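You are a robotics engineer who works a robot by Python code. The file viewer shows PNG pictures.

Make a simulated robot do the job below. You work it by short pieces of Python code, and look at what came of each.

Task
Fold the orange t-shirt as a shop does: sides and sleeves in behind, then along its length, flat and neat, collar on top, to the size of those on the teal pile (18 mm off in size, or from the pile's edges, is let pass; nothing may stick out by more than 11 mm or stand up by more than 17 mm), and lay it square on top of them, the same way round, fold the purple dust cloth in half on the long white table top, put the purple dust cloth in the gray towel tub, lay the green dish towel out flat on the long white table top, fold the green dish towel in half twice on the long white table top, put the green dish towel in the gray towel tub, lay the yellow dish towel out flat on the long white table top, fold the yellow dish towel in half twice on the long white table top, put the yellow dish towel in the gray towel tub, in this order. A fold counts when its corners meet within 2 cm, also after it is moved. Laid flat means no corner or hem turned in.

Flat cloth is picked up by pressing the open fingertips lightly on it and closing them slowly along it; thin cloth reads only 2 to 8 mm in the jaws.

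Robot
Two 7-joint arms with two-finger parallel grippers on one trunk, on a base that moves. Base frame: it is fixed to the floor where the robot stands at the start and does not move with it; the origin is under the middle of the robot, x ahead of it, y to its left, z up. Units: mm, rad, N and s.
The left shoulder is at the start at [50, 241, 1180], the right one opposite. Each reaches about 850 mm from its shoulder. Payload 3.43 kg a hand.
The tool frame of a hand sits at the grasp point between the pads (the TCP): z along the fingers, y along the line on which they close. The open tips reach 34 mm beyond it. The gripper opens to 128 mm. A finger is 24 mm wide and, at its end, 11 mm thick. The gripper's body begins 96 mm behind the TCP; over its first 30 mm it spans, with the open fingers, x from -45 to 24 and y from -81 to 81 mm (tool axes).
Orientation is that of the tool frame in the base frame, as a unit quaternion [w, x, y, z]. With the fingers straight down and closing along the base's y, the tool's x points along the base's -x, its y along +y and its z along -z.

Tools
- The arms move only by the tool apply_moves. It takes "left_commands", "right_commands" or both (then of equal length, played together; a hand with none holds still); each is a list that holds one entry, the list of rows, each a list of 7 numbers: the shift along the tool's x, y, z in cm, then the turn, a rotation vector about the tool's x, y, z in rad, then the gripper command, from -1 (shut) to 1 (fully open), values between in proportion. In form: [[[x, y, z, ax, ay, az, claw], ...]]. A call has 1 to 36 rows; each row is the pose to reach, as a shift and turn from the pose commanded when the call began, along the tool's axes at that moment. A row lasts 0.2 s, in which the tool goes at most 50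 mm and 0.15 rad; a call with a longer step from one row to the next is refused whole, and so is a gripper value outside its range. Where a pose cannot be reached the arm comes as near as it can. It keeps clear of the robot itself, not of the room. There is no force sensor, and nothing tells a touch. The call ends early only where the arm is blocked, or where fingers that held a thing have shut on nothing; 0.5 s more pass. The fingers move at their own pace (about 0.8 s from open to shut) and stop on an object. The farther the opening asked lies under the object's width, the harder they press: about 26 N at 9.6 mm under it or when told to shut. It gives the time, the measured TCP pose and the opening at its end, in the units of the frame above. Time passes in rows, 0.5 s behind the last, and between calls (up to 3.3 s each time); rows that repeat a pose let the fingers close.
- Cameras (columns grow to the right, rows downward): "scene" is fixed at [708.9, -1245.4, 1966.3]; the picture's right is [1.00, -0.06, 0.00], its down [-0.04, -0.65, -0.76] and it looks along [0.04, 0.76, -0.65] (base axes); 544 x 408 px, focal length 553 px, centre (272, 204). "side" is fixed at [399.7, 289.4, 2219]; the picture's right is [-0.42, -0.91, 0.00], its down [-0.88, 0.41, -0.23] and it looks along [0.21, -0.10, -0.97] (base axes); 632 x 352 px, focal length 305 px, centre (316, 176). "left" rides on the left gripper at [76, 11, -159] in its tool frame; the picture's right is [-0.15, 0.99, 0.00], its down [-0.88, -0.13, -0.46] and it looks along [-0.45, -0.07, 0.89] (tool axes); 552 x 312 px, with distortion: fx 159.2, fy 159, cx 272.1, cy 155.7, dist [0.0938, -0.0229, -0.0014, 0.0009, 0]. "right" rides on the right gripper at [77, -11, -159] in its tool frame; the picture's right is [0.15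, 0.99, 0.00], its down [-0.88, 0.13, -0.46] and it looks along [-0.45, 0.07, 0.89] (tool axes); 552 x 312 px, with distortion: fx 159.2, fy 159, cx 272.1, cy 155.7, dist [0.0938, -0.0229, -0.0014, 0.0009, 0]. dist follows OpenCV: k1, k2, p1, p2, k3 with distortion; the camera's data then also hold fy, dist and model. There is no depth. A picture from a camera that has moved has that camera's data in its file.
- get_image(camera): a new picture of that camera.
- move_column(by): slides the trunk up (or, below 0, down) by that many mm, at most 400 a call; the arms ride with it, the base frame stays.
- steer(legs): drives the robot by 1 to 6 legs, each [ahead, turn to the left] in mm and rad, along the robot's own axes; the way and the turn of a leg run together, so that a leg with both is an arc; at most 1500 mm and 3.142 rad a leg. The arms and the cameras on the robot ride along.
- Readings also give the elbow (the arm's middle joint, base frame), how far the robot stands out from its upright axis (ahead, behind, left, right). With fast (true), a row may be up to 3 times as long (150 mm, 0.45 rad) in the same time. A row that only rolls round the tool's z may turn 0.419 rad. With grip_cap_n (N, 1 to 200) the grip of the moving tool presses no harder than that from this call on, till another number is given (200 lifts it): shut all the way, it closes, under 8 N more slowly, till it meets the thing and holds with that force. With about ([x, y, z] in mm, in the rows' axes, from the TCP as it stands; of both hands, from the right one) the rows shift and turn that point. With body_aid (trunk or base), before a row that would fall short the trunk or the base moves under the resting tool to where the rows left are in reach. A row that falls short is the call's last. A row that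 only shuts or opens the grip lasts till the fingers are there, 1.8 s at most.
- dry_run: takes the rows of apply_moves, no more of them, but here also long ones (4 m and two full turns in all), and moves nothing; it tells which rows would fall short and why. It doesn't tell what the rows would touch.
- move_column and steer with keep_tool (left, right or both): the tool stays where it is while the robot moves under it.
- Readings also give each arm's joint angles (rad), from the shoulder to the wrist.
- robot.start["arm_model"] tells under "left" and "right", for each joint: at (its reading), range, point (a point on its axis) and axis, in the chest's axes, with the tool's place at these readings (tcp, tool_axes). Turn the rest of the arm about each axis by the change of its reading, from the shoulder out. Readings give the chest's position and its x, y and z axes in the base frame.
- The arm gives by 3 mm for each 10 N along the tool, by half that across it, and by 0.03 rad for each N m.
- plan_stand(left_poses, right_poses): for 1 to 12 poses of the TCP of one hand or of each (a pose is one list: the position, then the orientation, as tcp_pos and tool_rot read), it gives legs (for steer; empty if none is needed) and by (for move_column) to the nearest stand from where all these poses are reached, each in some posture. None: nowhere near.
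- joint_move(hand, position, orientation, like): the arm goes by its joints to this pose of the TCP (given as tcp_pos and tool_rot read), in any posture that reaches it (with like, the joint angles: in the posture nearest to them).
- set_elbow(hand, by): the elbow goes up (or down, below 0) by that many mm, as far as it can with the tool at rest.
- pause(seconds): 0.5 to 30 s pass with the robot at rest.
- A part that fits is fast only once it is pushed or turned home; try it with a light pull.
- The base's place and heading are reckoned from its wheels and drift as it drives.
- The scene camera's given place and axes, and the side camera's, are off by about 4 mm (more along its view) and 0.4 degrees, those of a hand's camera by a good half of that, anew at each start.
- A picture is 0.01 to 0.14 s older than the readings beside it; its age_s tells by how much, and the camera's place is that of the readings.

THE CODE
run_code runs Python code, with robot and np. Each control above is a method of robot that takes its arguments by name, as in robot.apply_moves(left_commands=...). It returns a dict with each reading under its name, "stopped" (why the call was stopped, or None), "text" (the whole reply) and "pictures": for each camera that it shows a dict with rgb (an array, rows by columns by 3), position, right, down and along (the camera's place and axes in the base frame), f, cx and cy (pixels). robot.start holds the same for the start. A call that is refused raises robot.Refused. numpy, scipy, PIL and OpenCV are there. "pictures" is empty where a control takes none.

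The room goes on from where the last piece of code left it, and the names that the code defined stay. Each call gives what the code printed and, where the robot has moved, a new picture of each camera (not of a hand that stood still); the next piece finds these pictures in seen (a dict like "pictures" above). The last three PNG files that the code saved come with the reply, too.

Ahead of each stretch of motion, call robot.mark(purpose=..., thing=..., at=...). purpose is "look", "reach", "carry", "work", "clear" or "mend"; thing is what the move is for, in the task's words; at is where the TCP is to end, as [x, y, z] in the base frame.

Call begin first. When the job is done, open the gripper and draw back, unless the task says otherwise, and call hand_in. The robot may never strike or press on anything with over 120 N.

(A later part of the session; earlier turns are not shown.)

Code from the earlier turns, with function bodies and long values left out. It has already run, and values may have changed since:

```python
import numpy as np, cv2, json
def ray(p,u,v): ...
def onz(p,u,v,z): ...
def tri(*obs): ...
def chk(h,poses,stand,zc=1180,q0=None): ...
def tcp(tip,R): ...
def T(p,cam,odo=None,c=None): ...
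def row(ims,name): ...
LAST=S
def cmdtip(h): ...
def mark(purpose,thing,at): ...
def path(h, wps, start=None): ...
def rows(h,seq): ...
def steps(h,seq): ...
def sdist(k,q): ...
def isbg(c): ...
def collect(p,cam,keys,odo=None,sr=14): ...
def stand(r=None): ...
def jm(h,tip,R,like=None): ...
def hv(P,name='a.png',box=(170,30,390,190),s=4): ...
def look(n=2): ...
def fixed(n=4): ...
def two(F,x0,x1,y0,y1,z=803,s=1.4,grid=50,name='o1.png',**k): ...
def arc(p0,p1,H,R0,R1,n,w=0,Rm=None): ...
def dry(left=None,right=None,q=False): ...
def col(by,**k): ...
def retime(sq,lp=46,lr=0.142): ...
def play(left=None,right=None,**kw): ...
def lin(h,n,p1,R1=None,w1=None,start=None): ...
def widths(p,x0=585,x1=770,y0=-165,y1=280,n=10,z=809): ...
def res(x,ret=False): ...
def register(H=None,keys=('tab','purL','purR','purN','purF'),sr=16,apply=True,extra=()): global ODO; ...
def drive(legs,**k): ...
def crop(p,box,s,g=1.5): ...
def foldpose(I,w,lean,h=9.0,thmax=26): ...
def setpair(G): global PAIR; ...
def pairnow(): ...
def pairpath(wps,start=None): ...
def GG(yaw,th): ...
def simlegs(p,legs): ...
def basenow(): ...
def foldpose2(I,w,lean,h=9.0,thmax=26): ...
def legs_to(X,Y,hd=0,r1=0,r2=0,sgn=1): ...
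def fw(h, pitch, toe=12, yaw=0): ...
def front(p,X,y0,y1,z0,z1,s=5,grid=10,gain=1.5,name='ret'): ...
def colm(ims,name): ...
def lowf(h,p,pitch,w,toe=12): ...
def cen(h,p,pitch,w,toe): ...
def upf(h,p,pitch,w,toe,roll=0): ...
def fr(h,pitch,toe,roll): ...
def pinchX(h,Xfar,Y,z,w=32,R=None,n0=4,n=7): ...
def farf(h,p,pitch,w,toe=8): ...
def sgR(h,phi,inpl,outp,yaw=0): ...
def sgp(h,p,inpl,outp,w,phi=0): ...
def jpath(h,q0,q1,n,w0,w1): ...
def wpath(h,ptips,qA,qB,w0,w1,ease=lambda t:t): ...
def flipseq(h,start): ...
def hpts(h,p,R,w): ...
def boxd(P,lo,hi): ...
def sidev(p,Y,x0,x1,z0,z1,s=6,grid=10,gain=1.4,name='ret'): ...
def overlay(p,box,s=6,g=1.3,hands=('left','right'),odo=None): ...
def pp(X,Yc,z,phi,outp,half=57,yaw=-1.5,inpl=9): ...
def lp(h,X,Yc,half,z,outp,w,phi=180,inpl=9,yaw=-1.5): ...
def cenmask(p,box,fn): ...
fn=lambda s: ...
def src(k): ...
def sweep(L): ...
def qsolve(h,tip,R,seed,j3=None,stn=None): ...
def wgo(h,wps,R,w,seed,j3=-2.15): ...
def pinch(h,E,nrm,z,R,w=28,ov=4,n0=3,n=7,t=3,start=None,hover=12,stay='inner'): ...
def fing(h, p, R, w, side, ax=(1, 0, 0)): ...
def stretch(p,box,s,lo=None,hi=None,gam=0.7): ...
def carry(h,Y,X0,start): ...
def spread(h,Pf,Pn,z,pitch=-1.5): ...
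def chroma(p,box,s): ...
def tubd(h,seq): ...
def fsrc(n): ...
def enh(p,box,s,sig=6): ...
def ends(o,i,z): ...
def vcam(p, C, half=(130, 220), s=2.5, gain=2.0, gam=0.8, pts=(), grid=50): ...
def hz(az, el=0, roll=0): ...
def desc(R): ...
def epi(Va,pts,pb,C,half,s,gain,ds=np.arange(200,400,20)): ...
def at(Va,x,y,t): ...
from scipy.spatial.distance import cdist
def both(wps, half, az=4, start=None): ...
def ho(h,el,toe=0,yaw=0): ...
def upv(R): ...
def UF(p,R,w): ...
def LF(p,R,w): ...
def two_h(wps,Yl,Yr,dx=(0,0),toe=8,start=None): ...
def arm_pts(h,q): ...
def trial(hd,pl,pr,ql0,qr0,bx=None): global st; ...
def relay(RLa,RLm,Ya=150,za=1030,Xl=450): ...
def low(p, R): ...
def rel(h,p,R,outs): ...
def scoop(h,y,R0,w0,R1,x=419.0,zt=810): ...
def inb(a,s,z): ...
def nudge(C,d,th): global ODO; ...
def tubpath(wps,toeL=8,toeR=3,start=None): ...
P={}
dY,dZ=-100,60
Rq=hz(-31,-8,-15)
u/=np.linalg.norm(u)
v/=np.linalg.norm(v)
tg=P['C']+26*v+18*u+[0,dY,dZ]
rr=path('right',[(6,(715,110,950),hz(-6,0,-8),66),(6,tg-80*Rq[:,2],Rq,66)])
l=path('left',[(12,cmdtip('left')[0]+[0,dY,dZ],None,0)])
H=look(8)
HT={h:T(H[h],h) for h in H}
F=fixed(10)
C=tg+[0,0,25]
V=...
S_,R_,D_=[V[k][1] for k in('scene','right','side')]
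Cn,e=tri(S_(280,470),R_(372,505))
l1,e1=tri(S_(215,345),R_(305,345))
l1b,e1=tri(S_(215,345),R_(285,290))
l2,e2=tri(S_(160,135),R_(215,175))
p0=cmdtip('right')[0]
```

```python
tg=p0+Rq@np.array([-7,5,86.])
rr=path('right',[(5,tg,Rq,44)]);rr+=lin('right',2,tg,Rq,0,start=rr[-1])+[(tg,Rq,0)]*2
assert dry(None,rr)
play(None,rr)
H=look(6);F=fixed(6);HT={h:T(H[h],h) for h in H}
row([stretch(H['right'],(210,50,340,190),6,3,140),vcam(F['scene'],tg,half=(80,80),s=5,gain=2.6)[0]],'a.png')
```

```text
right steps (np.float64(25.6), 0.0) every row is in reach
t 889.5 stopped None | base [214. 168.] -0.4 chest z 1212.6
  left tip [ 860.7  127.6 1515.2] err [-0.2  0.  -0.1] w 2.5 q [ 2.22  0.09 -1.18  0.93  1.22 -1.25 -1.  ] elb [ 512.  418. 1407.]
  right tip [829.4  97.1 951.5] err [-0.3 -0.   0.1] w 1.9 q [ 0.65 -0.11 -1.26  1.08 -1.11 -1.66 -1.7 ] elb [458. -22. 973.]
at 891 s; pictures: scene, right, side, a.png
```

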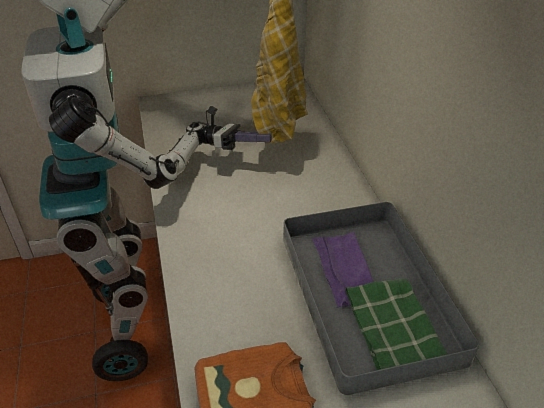

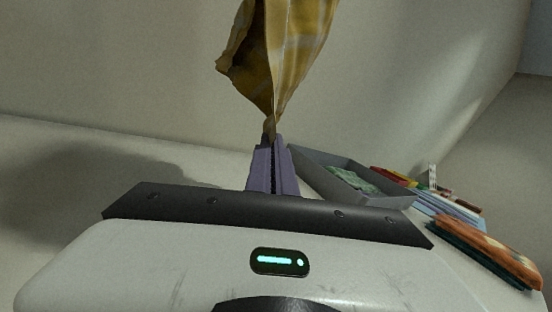

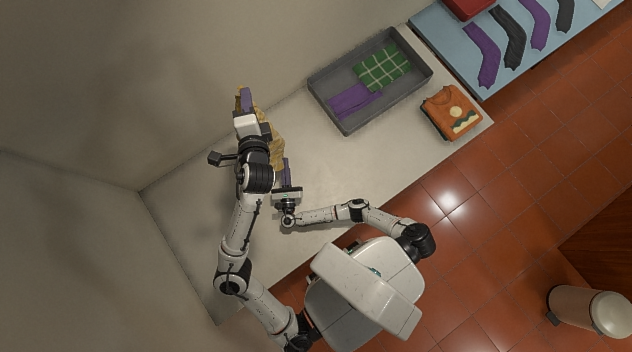

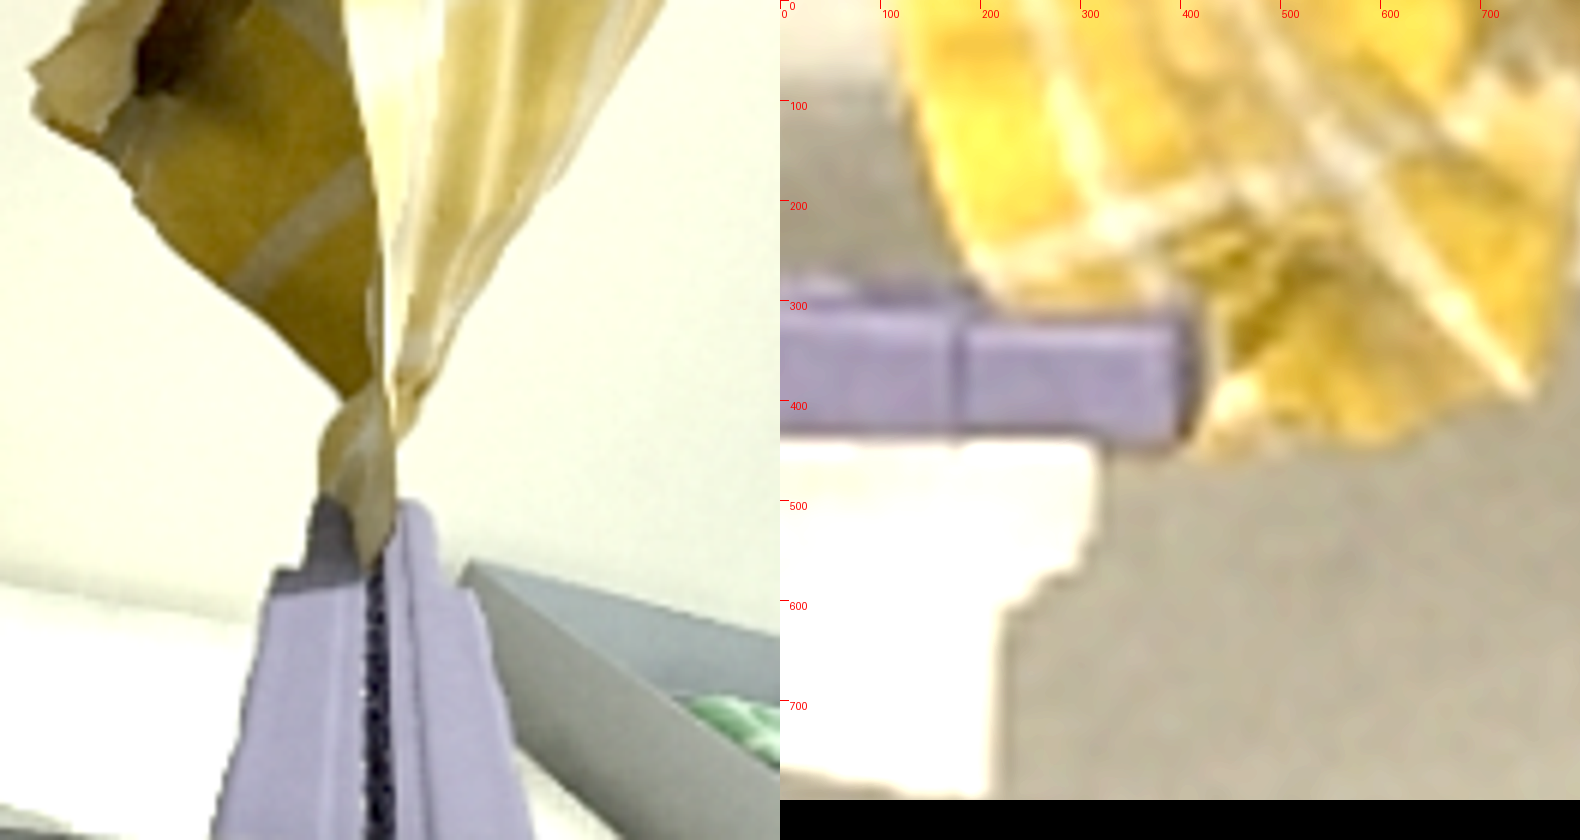

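```python
Rr3=hz(30,18,-100)
rr=path('right',[(7,(850,-40,1110),hz(-4,6,-55),0),(7,(875,0,1340),hz(20,14,-88),0),(6,(885,120,1462),Rr3,0)])
l=path('left',[(7,(855,320,1380),hz(-22,20,-80),0),(7,(835,370,1130),hz(-22,14,-40),0),(6,(815,270,965),hz(-20,6,-6),0)])
l2=[(l[-1][0],l[-1][1],60)]*3;l2+=path('left',[(6,(690,290,975),hz(-20,2,0),66)],start=l2[-1])
print([round(np.linalg.norm(a[0]-b_[0])) for a,b_ in zip(l,rr)],min(round(cdist(hpts('left',*a),hpts('right',*b_)).min()) for a,b_ in zip(l,rr)))
st,zc=stand()
_=chk('left',[(tcp(*x[:2]),x[1]) for x in (l+l2)[3::5]],st,zc,LAST['left_joint angles'])
_=chk('right',[(tcp(*x[:2]),x[1]) for x in rr[3::4]],st,zc,LAST['right_joint angles'])
print(dry(l+l2,rr))
```

```text
[557, 535, 510, 489, 475, 465, 450, 426, 404, 389, 384, 391, 407, 427, 442, 455, 473, 496, 515, 524] 290
left [ 829.  245. 1469.] err 0.0 0.0 q [ 2.08  0.48 -1.17  1.39  1.23 -1.25 -1.02] elb [ 515.  533. 1357.]
left [ 821.  353. 1328.] err 0.0 0.0 q [ 1.79  0.96 -1.2   1.87  1.15 -1.02 -1.21] elb [ 459.  651. 1262.]
left [ 804.  382. 1138.] err 0.0 0.0 q [ 1.35  1.23 -1.38  2.14  0.42 -0.59 -1.3 ] elb [ 393.  693. 1190.]
left [784. 289. 977.] err 0.0 0.0 q [ 0.89  0.87 -1.5   2.   -0.64 -0.83 -1.24] elb [ 440.  632. 1079.]
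left [774. 283. 969.] err 0.0 0.0 q [ 0.86  0.86 -1.51  2.01 -0.7  -0.86 -1.26] elb [ 438.  629. 1072.]
left [658. 302. 976.] err 0.0 0.0 q [ 0.67  1.03 -1.62  2.31 -1.01 -1.08 -1.31] elb [ 381.  664. 1074.]
right [ 806.   24. 1019.] err 0.0 0.0 q [ 0.69  0.41 -1.22  1.79 -0.85 -1.48 -2.26] elb [ 457. -181.  992.]
right [ 820.  -39. 1143.] err 0.2 0.0 q [ 1.04  0.88 -1.11  2.16 -0.06 -1.2  -2.89] elb [ 452. -302. 1112.]
right [ 837.  -26. 1286.] err 0.1 0.0 q [ 2.48  0.86 -2.29  1.99  0.61 -0.6  -2.96] elb [ 407. -301. 1372.]
right [ 850.   25. 1403.] err 0.1 0.0 q [ 2.79  0.49 -2.54  1.6  -1.01  0.23 -1.2 ] elb [ 378. -211. 1468.]
right [ 857.  104. 1473.] err 0.0 0.0 q [ 2.59  0.39 -2.15  1.23 -0.94  0.58 -1.49] elb [ 429. -176. 1457.]
left steps (np.float64(45.0), 0.131) right steps (np.float64(43.5), 0.164) right hand would fall short: row 14, 15, 16, 17, 18, 19, 20, 21, 22, 23, 24, 25, 26, 27, 28, 29 (row 14: joint 3, 7 at its end (1 is at the shoulder); short by 18.0 mm and 0.052 rad; another posture of the arm reaches the last pose; with body_aid the robot looks for a place from which the rows are in reach)
False
at 891 s; pictures: scene, side
```

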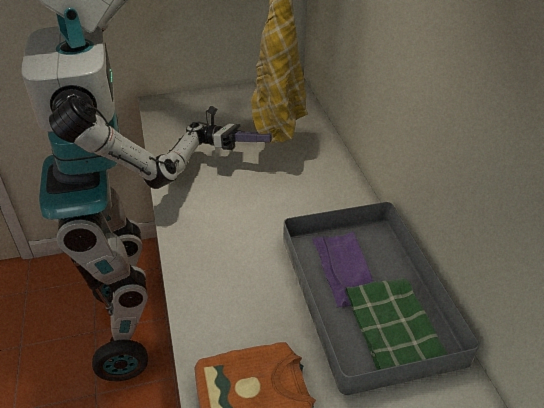

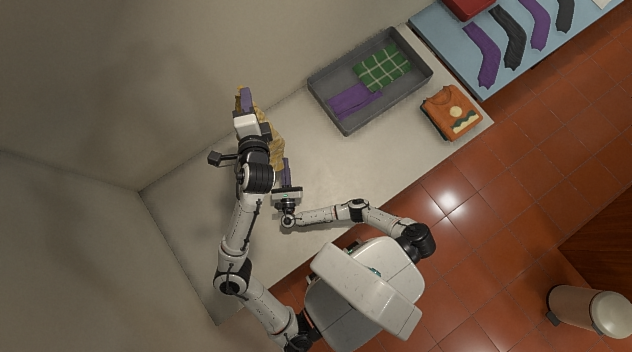

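```python
rr=wgo('right',[(7,(865,-70,1110)),(7,(885,-60,1340)),(6,(895,85,1462))],Rr3,0,[2.0,0.4,-1.4,1.3,-1.5,0.8,-1.3],j3=-1.35)
print([desc(x[1]).tolist() for x in rr[1::2]])
l=path('left',[(7,(885,275,1380),hz(-22,20,-80),0),(7,(875,305,1130),hz(-24,14,-40),0),(6,(835,235,965),hz(-22,6,-6),0)])
l2=[(l[-1][0],l[-1][1],60)]*3;l2+=path('left',[(6,(715,235,975),hz(-20,2,0),66)],start=l2[-1])
print([round(np.linalg.norm(a[0]-b_[0])) for a,b_ in zip(l,rr)],min(round(cdist(hpts('left',*a),hpts('right',*b_)).min()) for a,b_ in zip(l,rr)))
_=chk('left',[(tcp(*x[:2]),x[1]) for x in (l+l2)[3::4]],st,zc,LAST['left_joint angles'])
_=chk('right',[(tcp(*x[:2]),x[1]) for x in rr[1::2]],st,zc,LAST['right_joint angles'])
print(dry(l+l2,rr))
```

```text
right target q [ 2.14  0.52 -1.35  1.2  -1.6   0.98 -1.43] 0.0
[[-19.9, -11.0, -12.6], [-7.4, -18.4, -21.5], [6.3, -21.6, -38.4], [19.4, -19.1, -53.5], [28.6, -14.3, -66.7], [33.0, -8.5, -77.6], [33.4, -1.7, -85.6], [33.7, 5.3, -92.0], [33.2, 12.1, -97.3], [30.0, 18.0, -100.0]]
[557, 535, 510, 487, 471, 458, 439, 411, 386, 369, 365, 375, 396, 421, 440, 454, 472, 494, 514, 523] 337
left [ 846.  222. 1469.] err 0.0 0.0 q [ 2.08  0.4  -1.19  1.29  1.21 -1.22 -1.03] elb [ 524.  509. 1362.]
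left [ 855.  294. 1363.] err 0.0 0.0 q [ 1.87  0.71 -1.23  1.65  1.13 -1.07 -1.12] elb [ 506.  595. 1292.]
left [ 849.  315. 1210.] err 0.0 0.0 q [ 1.58  0.94 -1.39  1.95  0.7  -0.77 -1.24] elb [ 471.  646. 1219.]
left [ 832.  300. 1066.] err 0.0 0.0 q [ 1.22  0.93 -1.49  2.   -0.09 -0.69 -1.2 ] elb [ 462.  644. 1144.]
left [804. 248. 969.] err 0.0 0.0 q [ 0.97  0.74 -1.57  1.88 -0.64 -0.84 -1.24] elb [ 471.  601. 1075.]
left [795. 248. 969.] err 0.0 0.0 q [ 0.96  0.75 -1.58  1.91 -0.65 -0.86 -1.25] elb [ 468.  603. 1073.]
left [692. 247. 976.] err 0.0 0.0 q [ 0.81  0.81 -1.67  2.2  -0.85 -1.15 -1.38] elb [ 437.  618. 1055.]
right [804.  75. 965.] err 0.0 0.0 q [ 0.63  0.18 -1.3   1.42 -1.11 -1.52 -1.67] elb [ 453. -112.  967.]
right [ 816.   -0. 1011.] err 0.0 0.0 q [ 0.7   0.56 -1.35  1.67 -1.15 -1.3  -1.64] elb [ 445. -223. 1006.]
right [ 829.  -64. 1069.] err 0.0 0.0 q [ 0.83  0.89 -1.38  1.78 -1.21 -1.02 -1.61] elb [ 423. -304. 1074.]
right [ 838.  -80. 1128.] err 0.0 0.0 q [ 1.    1.08 -1.38  1.83 -1.28 -0.7  -1.59] elb [ 403. -339. 1128.]
right [ 846.  -84. 1200.] err 0.0 0.0 q [ 1.2   1.18 -1.34  1.83 -1.35 -0.35 -1.56] elb [ 392. -354. 1167.]
right [ 852.  -83. 1275.] err 0.0 0.0 q [ 1.42  1.19 -1.3   1.79 -1.28 -0.01 -1.67] elb [ 396. -355. 1198.]
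right [ 857.  -79. 1339.] err 0.0 0.0 q [ 1.87  1.14 -1.58  1.7  -1.35  0.22 -1.55] elb [ 405. -349. 1256.]
right [ 861.  -39. 1397.] err 0.0 0.0 q [ 2.08  0.97 -1.62  1.57 -1.39  0.46 -1.5 ] elb [ 432. -320. 1305.]
right [ 866.   30. 1449.] err 0.0 0.0 q [ 2.21  0.71 -1.62  1.38 -1.39  0.68 -1.46] elb [ 464. -263. 1360.]
right [ 867.   69. 1473.] err 0.0 0.0 q [ 2.29  0.53 -1.64  1.2  -1.39  0.84 -1.44] elb [ 475. -213. 1396.]
left steps (np.float64(41.3), 0.132) right steps (np.float64(47.1), 0.158) every row is in reach
True
at 891 s; pictures: scene, side
```

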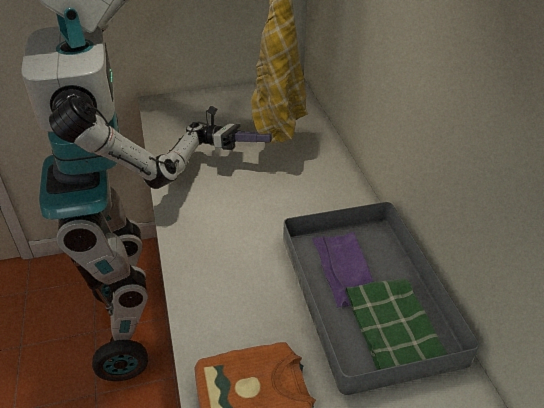

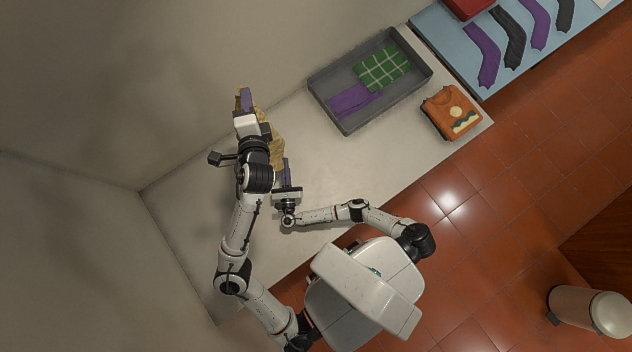

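```python
mark('work','yellow dish towel',tcp(*rr[-1][:2]))
play(l,rr)
H=look(2)
```

```text
t 895.3 stopped None | base [214. 168.] -0.4 chest z 1211.3
  left tip [833.9 233.6 964.5] err [-1.1 -1.4 -0.5] w 2.2 q [ 0.96  0.74 -1.56  1.89 -0.63 -0.83 -1.25] elb [ 470.  601. 1072.]
  right tip [ 895.6   84.5 1461.7] err [ 0.6 -0.5 -0.3] w 1.9 q [ 2.22  0.52 -1.49  1.19 -1.5   0.92 -1.43] elb [ 488. -212. 1380.]
at 897 s; pictures: scene, right, left, side
```

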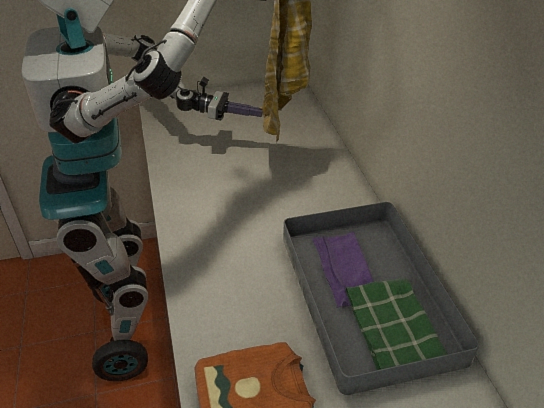

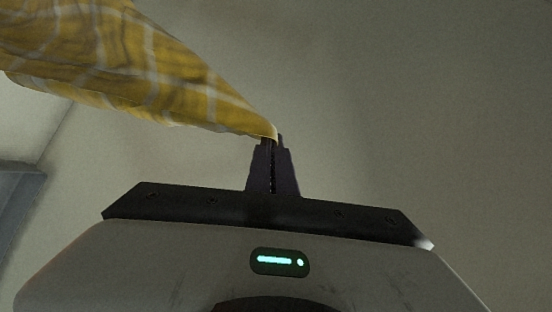

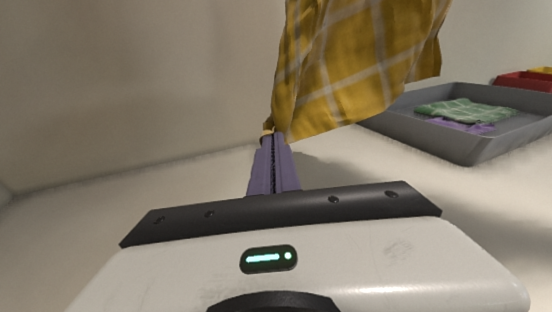

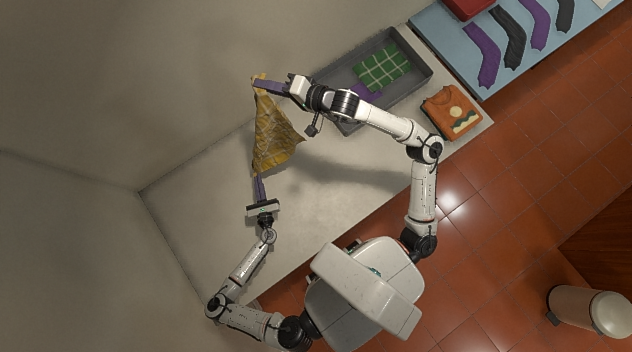

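```python
H=look(8);HT={h:T(H[h],h) for h in H};F=fixed(10);print([H[h].get('sd') for h in H])
C=(870,150,1050)
V={k:vcam(p,C,half=(160,240),s=1.95,gain=g) for k,p,g in(('scene',F['scene'],2.3),('left',HT['left'],2.0),('side',F['side'],1.7))}
row([V[k][0] for k in V],'a.png')
stretch(H['right'],(0,0,400,190),4,3,120).save('b.png')
```

```text
[np.float64(3.1233642157862227), np.float64(4.317157895125841)]
at 900 s; pictures: a.png, b.png
```

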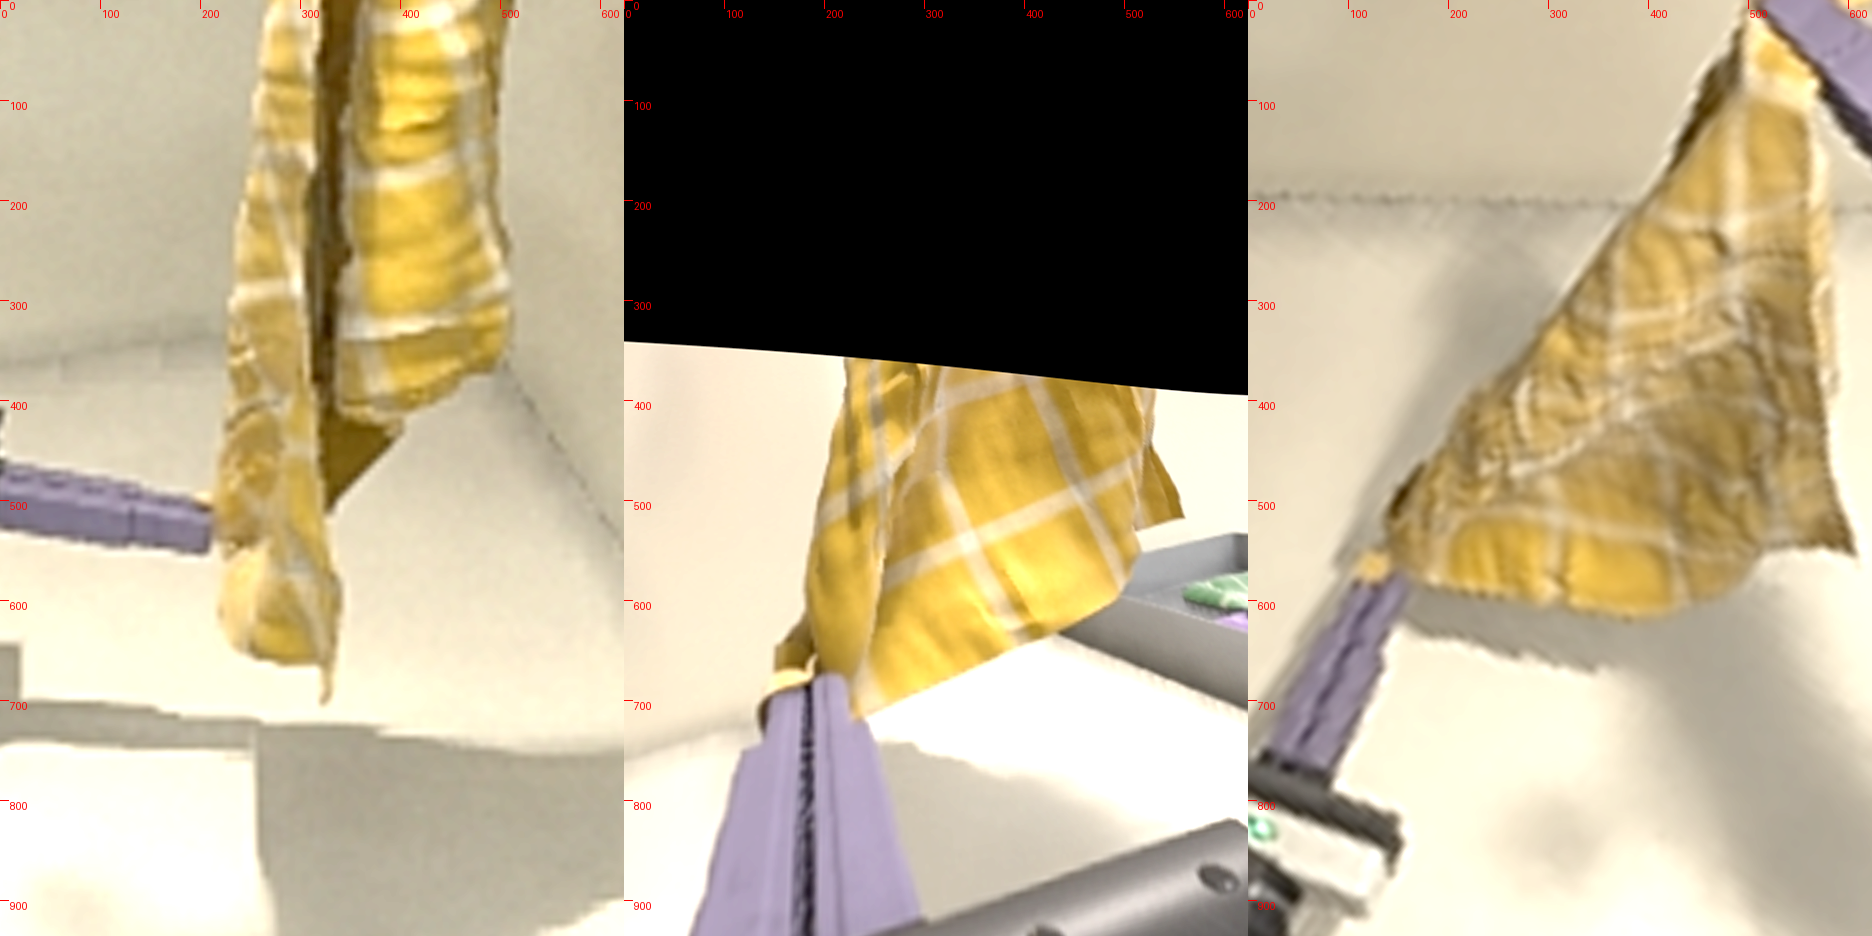

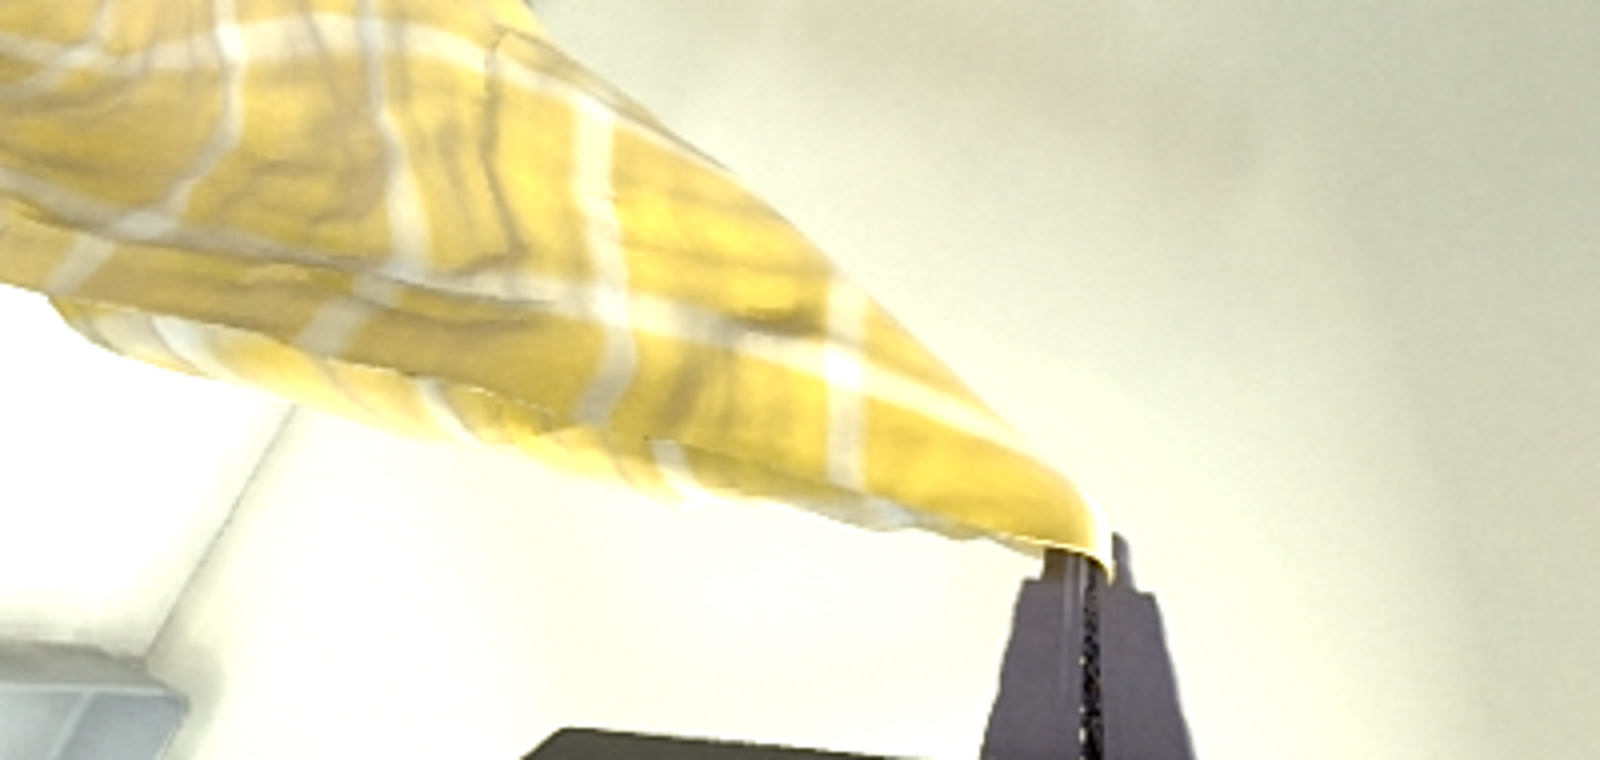

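```python
S_,L_,D_=[V[k][1] for k in('scene','left','side')]
Bn,e=tri(S_(325,703),L_(560,517),D_(610,557));print('B',Bn.round(),e,np.linalg.norm(Bn-cmdtip('right')[0]))
st,zc=stand()
for Rt in(hz(-5,48,-35),hz(-15,42,-45),hz(5,52,-20)):
    rr=path('right',[(9,(780,70,1445),hz(14,34,-70),0),(9,(725,130,1425),Rt,0)])
    l=path('left',[(9,(885,200,955),hz(-48,10,-4),0),(9,(865,75,945),hz(-72,12,0),0)])
    print([round(np.linalg.norm(a[0]-b_[0])) for a,b_ in zip(l,rr)][::2],[round(np.degrees(np.arctan2(*(a[0]-b_[0])[1::-1]))) for a,b_ in zip(l,rr)][::2])
    _=chk('right',[(tcp(*x[:2]),x[1]) for x in rr[5::6]],st,zc,LAST['right_joint angles'])
    print(dry(l,rr,q=True))
_=chk('left',[(tcp(*x[:2]),x[1]) for x in l[2::3]],st,zc,LAST['left_joint angles'])
```

```text
B [ 832.  -11. 1017.] [2.0, 6.4, 4.7] 459.90245566826707
[522, 518, 516, 517, 518, 512, 504, 501, 503] [110, 99, 80, 62, 51, 40, 19, -5, -19]
right [ 792.   64. 1467.] err 0.0 0.0 q [ 2.4   0.55 -1.56  1.41 -1.55  1.18 -0.79] elb [ 451. -221. 1414.]
right [ 728.   83. 1458.] err 0.0 0.0 q [ 2.55  0.38 -1.61  1.35 -1.45  1.52 -0.08] elb [ 431. -171. 1456.]
right [ 702.  132. 1450.] err 0.0 0.0 q [ 2.6   0.11 -1.65  1.07 -1.32  1.71  0.41] elb [ 429.  -88. 1476.]
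True
[522, 518, 516, 517, 518, 512, 504, 501, 503] [110, 99, 80, 62, 51, 40, 19, -5, -19]
right [ 792.   64. 1467.] err 0.0 0.0 q [ 2.4   0.55 -1.56  1.41 -1.55  1.18 -0.79] elb [ 451. -220. 1414.]
right [ 727.   84. 1457.] err 0.0 0.0 q [ 2.57  0.37 -1.62  1.4  -1.5   1.51 -0.05] elb [ 428. -169. 1459.]
right [ 701.  137. 1448.] err 0.0 0.0 q [ 2.63  0.04 -1.69  1.11 -1.41  1.74  0.43] elb [ 422.  -69. 1480.]
True
[522, 518, 516, 517, 518, 512, 504, 501, 503] [110, 99, 80, 62, 51, 40, 19, -5, -19]
right [ 792.   63. 1467.] err 0.0 0.0 q [ 2.4   0.56 -1.56  1.41 -1.55  1.17 -0.8 ] elb [ 451. -222. 1414.]
right [ 729.   82. 1459.] err 0.0 0.0 q [ 2.54  0.38 -1.59  1.32 -1.41  1.52 -0.07] elb [ 433. -173. 1454.]
right [ 704.  128. 1452.] err 0.0 0.0 q [ 2.57  0.15 -1.62  1.03 -1.25  1.7   0.48] elb [ 435. -102. 1471.]
True
left [818. 245. 967.] err 0.0 0.0 q [ 0.99  0.76 -1.56  1.82 -0.65 -0.67 -1.21] elb [ 472.  605. 1080.]
left [845. 238. 964.] err 0.0 0.0 q [ 1.01  0.74 -1.48  1.64 -0.8  -0.31 -1.07] elb [ 477.  602. 1084.]
left [863. 225. 961.] err 0.0 0.0 q [ 0.84  0.64 -1.13  1.44 -1.04  0.14 -1.03] elb [ 471.  578. 1045.]
left [862. 188. 957.] err 0.0 0.0 q [ 0.8   0.49 -0.95  1.28 -1.05  0.44 -1.21] elb [ 481.  538. 1023.]
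left [857. 134. 954.] err 0.0 0.0 q [ 0.87  0.33 -0.93  1.07 -1.02  0.65 -1.36] elb [ 506.  491. 1027.]
left [855. 107. 952.] err 0.0 0.0 q [ 0.91  0.24 -0.93  0.95 -1.01  0.73 -1.43] elb [ 518.  465. 1033.]
at 900 s; pictures: scene, side
```

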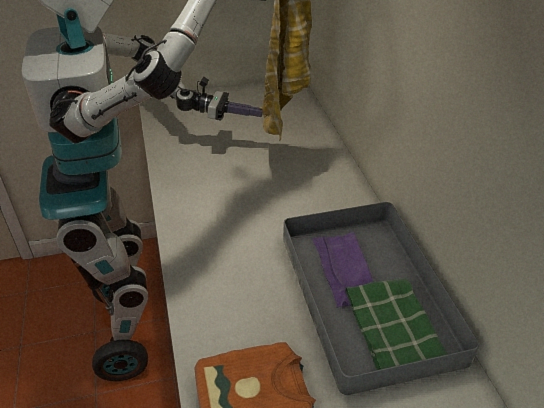

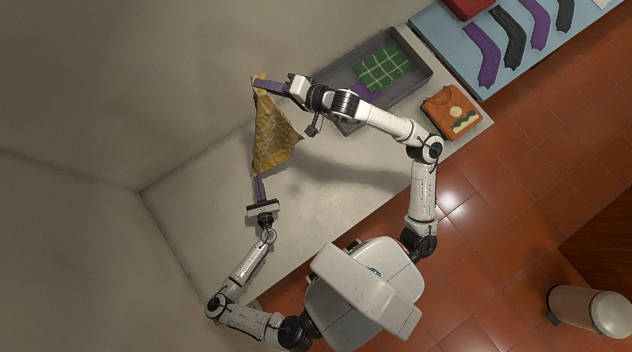

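```python
Rt=hz(-10,44,-38)
rr=path('right',[(9,(780,70,1445),hz(14,34,-70),0),(9,(730,125,1425),Rt,0)])
l=path('left',[(9,(885,200,955),hz(-48,10,-4),0),(9,(865,75,940),hz(-72,12,0),0)])
l2=[(l[-1][0],l[-1][1],50)]*3;l2+=path('left',[(5,(822,240,955),hz(-66,8,0),66),(7,(705,255,955),hz(-38,2,0),66)],start=l2[-1])
r2=[rr[-1]]*4+path('right',[(11,(850,105,1418),Rt,0)],start=rr[-1])
_=chk('left',[(tcp(*x[:2]),x[1]) for x in (l+l2)[5::4]],st,zc,LAST['left_joint angles'])
assert dry(l+l2,rr+r2)
mark('work','yellow dish towel',tcp(*r2[-1][:2]))
play(l+l2,rr+r2)
H=look(2)
```

```text
left [845. 238. 964.] err 0.0 0.0 q [ 1.01  0.75 -1.48  1.64 -0.79 -0.31 -1.08] elb [ 477.  602. 1084.]
left [863. 217. 959.] err 0.0 0.0 q [ 0.8   0.59 -1.03  1.39 -1.07  0.26 -1.09] elb [ 470.  566. 1032.]
left [859. 151. 952.] err 0.0 0.0 q [ 0.83  0.37 -0.92  1.13 -1.04  0.59 -1.32] elb [ 497.  505. 1022.]
left [855. 107. 947.] err 0.0 0.0 q [ 0.9   0.23 -0.92  0.94 -1.01  0.74 -1.44] elb [ 517.  462. 1031.]
left [852. 123. 948.] err 0.0 0.0 q [ 0.88  0.28 -0.91  0.99 -1.01  0.74 -1.43] elb [ 512.  477. 1028.]
left [808. 271. 960.] err 0.0 0.0 q [ 0.63  0.66 -0.73  1.36 -0.87  0.75 -1.47] elb [ 432.  588. 1016.]
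left [720. 277. 957.] err 0.0 0.0 q [ 0.17  0.86 -0.65  1.94 -0.93  0.12 -1.45] elb [ 325.  634. 1005.]
left steps (np.float64(49.0), 0.097) right steps (np.float64(17.3), 0.133) every row is in reach
t 907.2 stopped None | base [214. 168.] -0.4 chest z 1212.6
  left tip [704.6 254.9 955.2] err [-0.4 -0.1  0.2] w 66.6 q [-0.05  0.83 -0.61  2.12 -0.97 -0.14 -1.55] elb [277. 629. 994.]
  right tip [ 850.1  104.6 1417.4] err [ 0.1 -0.4 -0.6] w 1.9 q [ 2.41 -0.07 -1.74  0.62 -1.49  1.58  0.13] elb [ 475.  -33. 1440.]
at 909 s; pictures: scene, right, left, side
```

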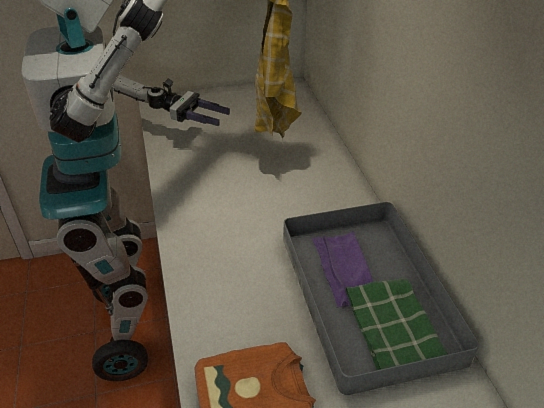

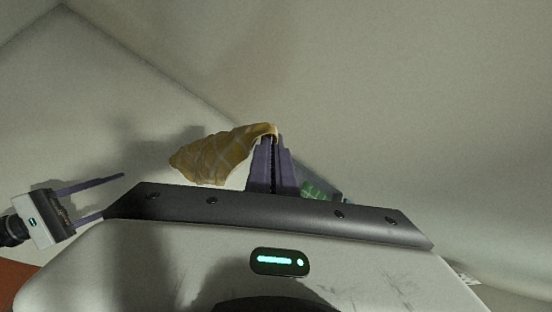

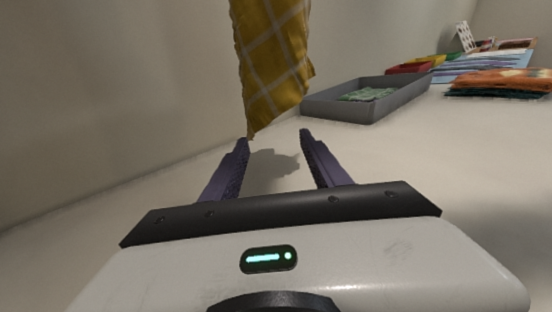

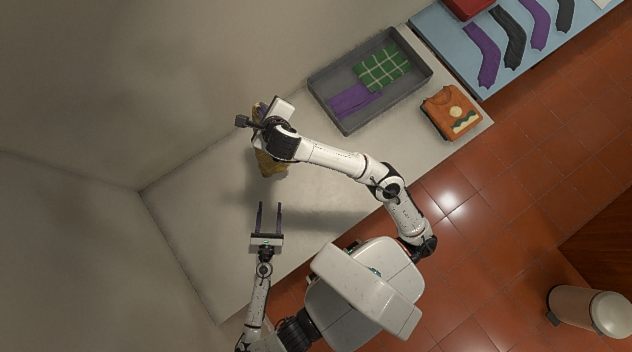

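```python
H=look(8);HT={h:T(H[h],h) for h in H};F=fixed(10);print([H[h].get('sd') for h in H])
C=(840,115,1000)
V={k:vcam(p,C,half=(140,200),s=2.2,gain=g) for k,p,g in(('scene',F['scene'],2.3),('left',HT['left'],2.0),('side',F['side'],1.7))}
row([V[k][0] for k in V],'a.png')
```

```text
[np.float64(4.853027056528405), np.float64(4.672208537462629)]
at 911 s; pictures: a.png
```

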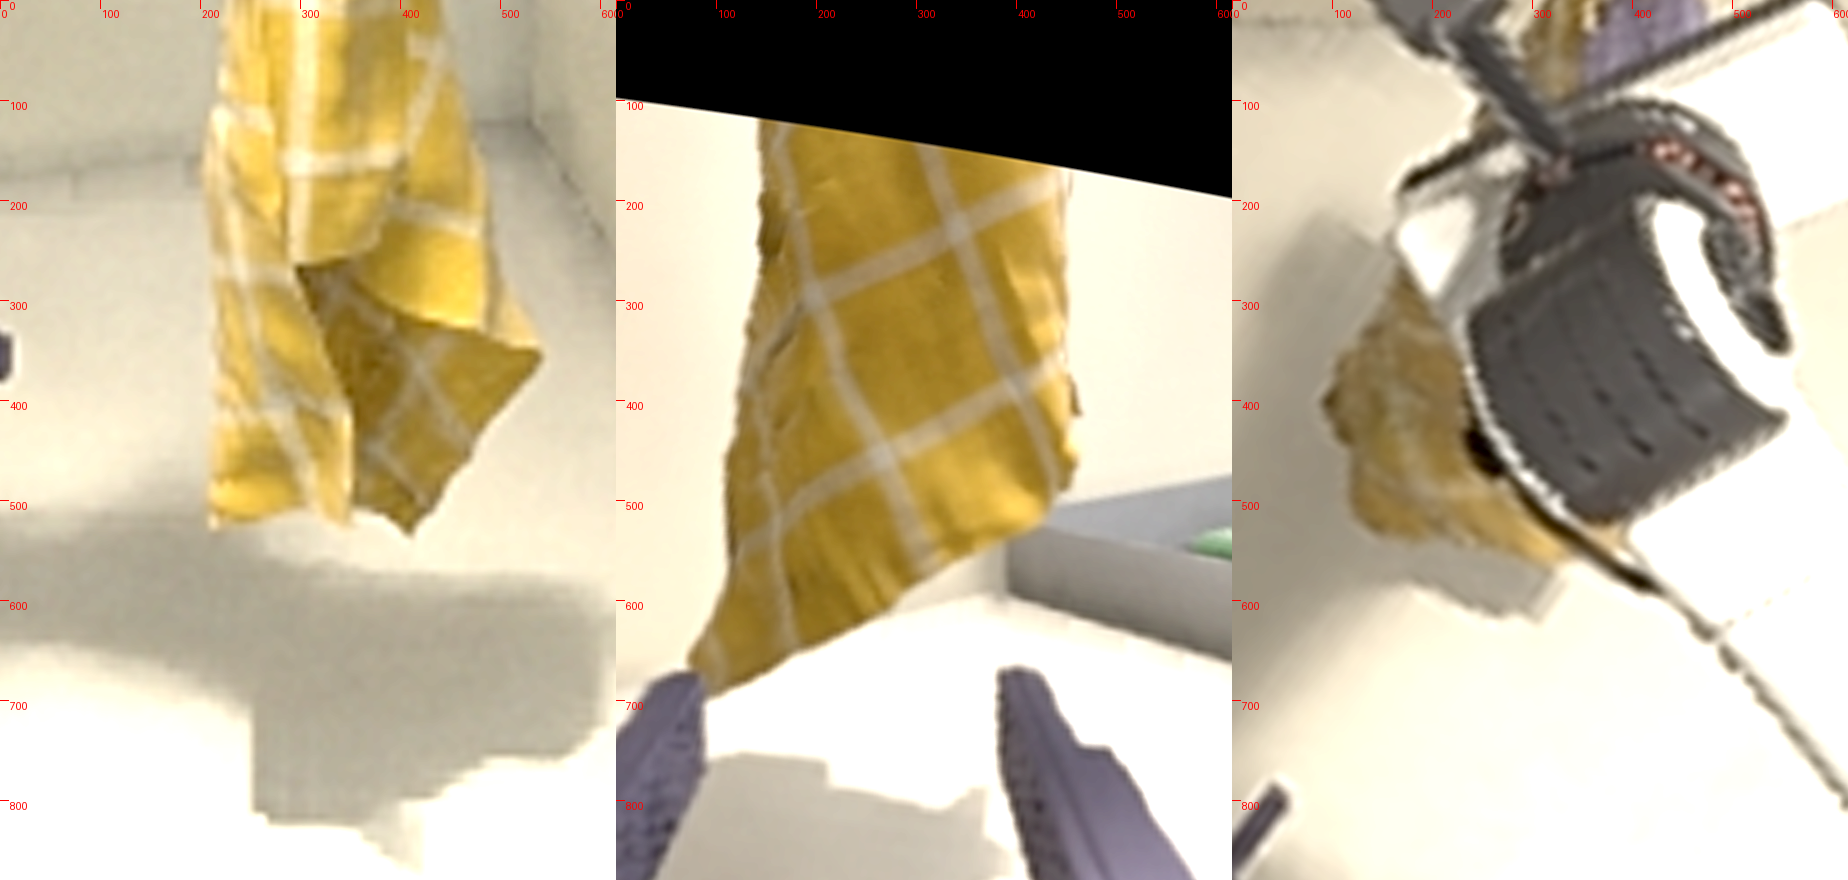

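```python
S_,L_,D_=[V[k][1] for k in('scene','left','side')]
I,px=epi(S_,[(352,525),(215,525),(410,535),(295,265),(540,352),(350,410)],HT['left'],C,(160,200),2.4,2.0,ds=np.arange(1720,1960,40))
row([I,stretch(H['right'],(155,105,290,195),7,3,110)],'a.png')
g=cmdtip('right')[0]
for q in [(352,525),(215,525),(410,535),(295,265),(540,352)]:
    o,d=ray(*S_(*q));print(q,[(t,(o+d*t).round().tolist(),round(np.linalg.norm(o+d*t-g))) for t in (1760,1800,1840,1880,1920)])
print([onz(*S_(*q),800.5).round().tolist() for q in[(255,815),(420,865),(590,720)]])
```

```text
(352, 525) [(1760, [846.0, 58.0, 990.0], 431), (1800, [854.0, 90.0, 967.0], 451), (1840, [863.0, 122.0, 945.0], 473), (1880, [871.0, 155.0, 923.0], 498), (1920, [880.0, 187.0, 900.0], 525)]
(215, 525) [(1760, [787.0, 73.0, 990.0], 434), (1800, [794.0, 105.0, 968.0], 454), (1840, [801.0, 138.0, 945.0], 476), (1880, [808.0, 170.0, 923.0], 501), (1920, [815.0, 203.0, 901.0], 528)]
(410, 535) [(1760, [870.0, 49.0, 986.0], 436), (1800, [879.0, 81.0, 964.0], 456), (1840, [888.0, 113.0, 941.0], 478), (1880, [897.0, 145.0, 919.0], 503), (1920, [906.0, 177.0, 897.0], 529)]
(295, 265) [(1760, [836.0, 124.0, 1088.0], 331), (1800, [844.0, 157.0, 1068.0], 354), (1840, [853.0, 191.0, 1047.0], 380), (1880, [861.0, 225.0, 1027.0], 409), (1920, [870.0, 258.0, 1007.0], 439)]
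(540, 352) [(1760, [936.0, 76.0, 1056.0], 373), (1800, [947.0, 108.0, 1035.0], 395), (1840, [957.0, 141.0, 1014.0], 419), (1880, [968.0, 173.0, 994.0], 446), (1920, [979.0, 206.0, 973.0], 474)]
[[810.0, 102.0, 800.0], [877.0, 46.0, 800.0], [988.0, 135.0, 800.0]]
at 911 s; pictures: a.png
```

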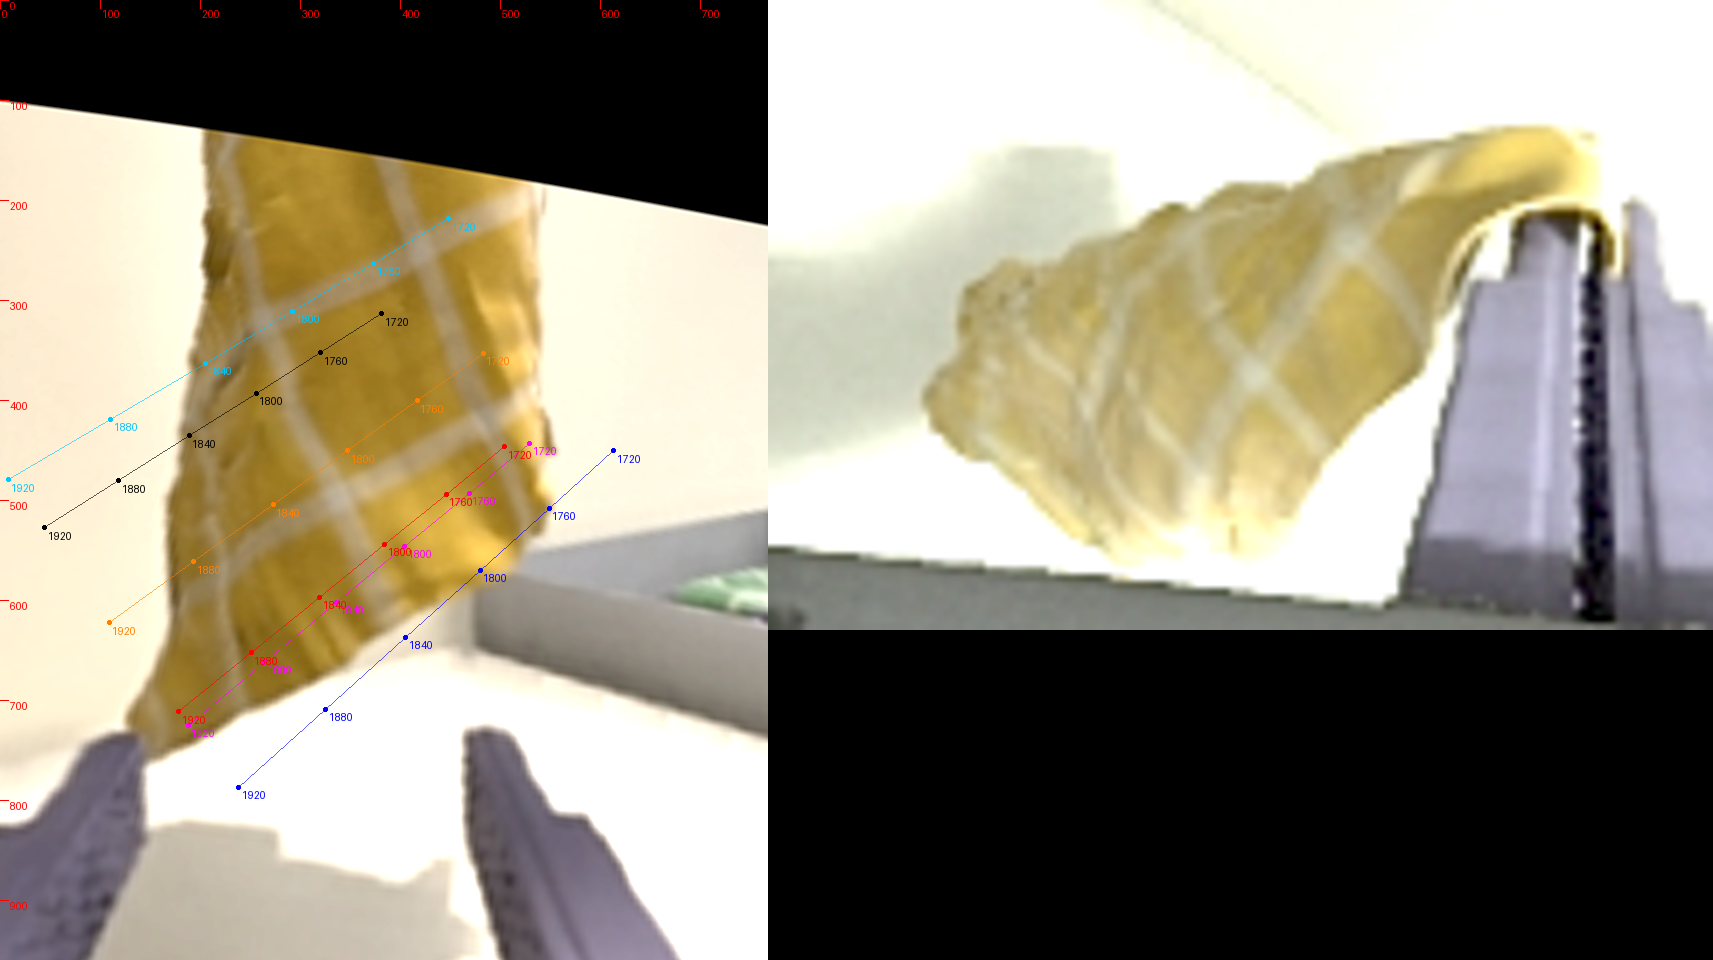

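```python
print([x for x in robot.start['text'].split('\n') if 'column' in x.lower() or 'trunk' in x.lower()][:5]);print([x for x in LAST['text'].split('\n') if 'column' in x.lower() or 'trunk' in x.lower()][:5])
st,zc=stand()
for X,Y,z,az,el in((790,60,1400,10,66),(760,60,1400,10,70),(800,30,1400,10,62)):
    rr=path('right',[(5,(X+15,Y+10,z+5),hz(az-5,el-4,-25),0),(12,(X,Y,z),hz(az,el,80),0)])
    print((X,Y,z,az,el),dry(None,rr,q=True))
    _=chk('right',[(tcp(*x[:2]),x[1]) for x in (rr[4],rr[-1])],st,zc,LAST['right_joint angles'])
```

```text
['trunk travel left (down, up): [-351.0, 50.0]']
['trunk travel left (down, up): [-383.0, 18.0]']
(790, 60, 1400, 10, 66) True
right [ 789.   69. 1435.] err 0.5 0.0 q [ 2.45 -0.11 -2.12  0.27 -0.86  1.79 -0.16] elb [ 470.  -24. 1442.]
right [ 776.   58. 1431.] err 0.7 0.0 q [ 2.45 -0.1  -2.23  0.25 -0.72  1.85  1.56] elb [ 471.  -29. 1442.]
(760, 60, 1400, 10, 70) True
right [ 761.   69. 1436.] err 0.2 0.0 q [ 2.42 -0.06 -1.66  0.35 -1.27  1.92 -0.08] elb [ 472.  -37. 1443.]
right [ 749.   58. 1432.] err 0.1 0.0 q [ 2.43 -0.04 -1.71  0.33 -1.18  1.98  1.65] elb [ 472.  -43. 1444.]
(800, 30, 1400, 10, 62) True
right [ 797.   38. 1434.] err 0.0 0.0 q [ 2.4   0.12 -1.66  0.61 -1.32  1.74 -0.01] elb [ 477.  -94. 1441.]
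right [ 784.   27. 1430.] err 0.0 0.0 q [ 2.42  0.14 -1.73  0.58 -1.2   1.78  1.7 ] elb [ 473.  -99. 1443.]
at 911 s; pictures: scene, side
```

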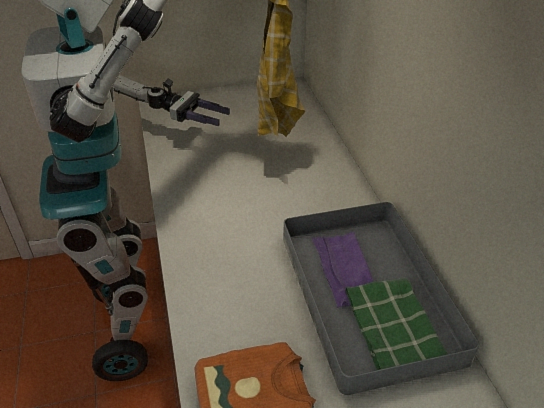

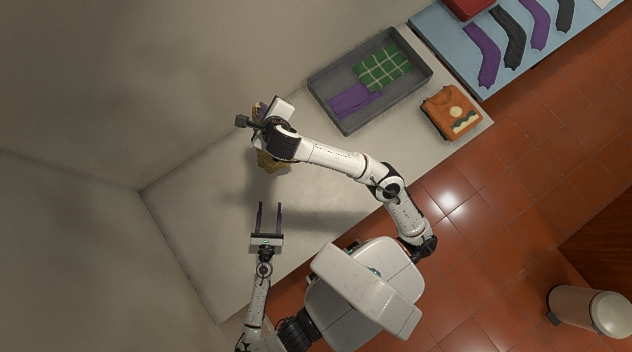

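```python
rr=path('right',[(6,(810,55,1408),hz(-3,62,-22),0),(14,(795,35,1402),hz(-3,64,92),0)])
assert dry(None,rr)
mark('work','yellow dish towel',tcp(*rr[-1][:2]))
play(None,rr)
H=look(2)
```

```text
right steps (np.float64(14.6), 0.195) right hand would fall short: row 7 (row 7: the arm is stretched; short by 3.0 mm and 0.07 rad; another posture of the arm reaches the last pose; with body_aid the robot looks for a place from which the rows are in reach)
Traceback (most recent call last):
  File "code369", line 3, in <module>
    assert dry(None,rr)
           ~~~^^^^^^^^^
AssertionError
at 911 s; pictures: scene, side
```

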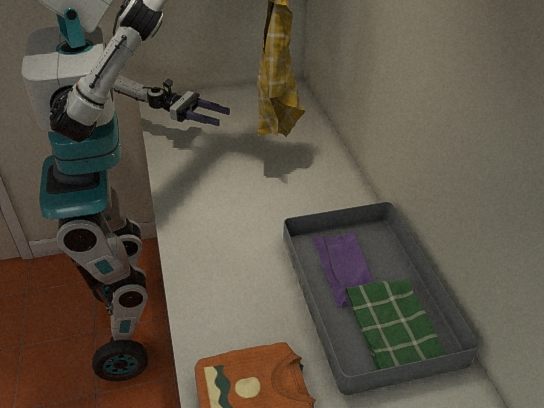

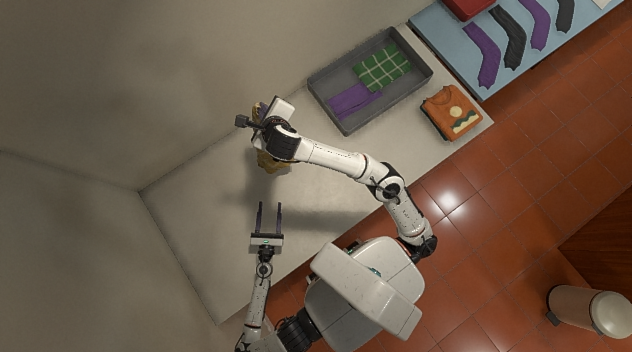

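```python
H=look(8);HT={h:T(H[h],h) for h in H};F=fixed(10);print([H[h].get('sd') for h in H])
C=(795,40,980)
V={k:vcam(p,C,half=(140,200),s=2.2,gain=g) for k,p,g in(('scene',F['scene'],2.3),('left',HT['left'],2.0),('side',F['side'],1.7))}
row([V[k][0] for k in V],'a.png')
```

```text
[np.float64(4.900640716652621), np.float64(3.677590940513619)]
at 911 s; pictures: a.png
```

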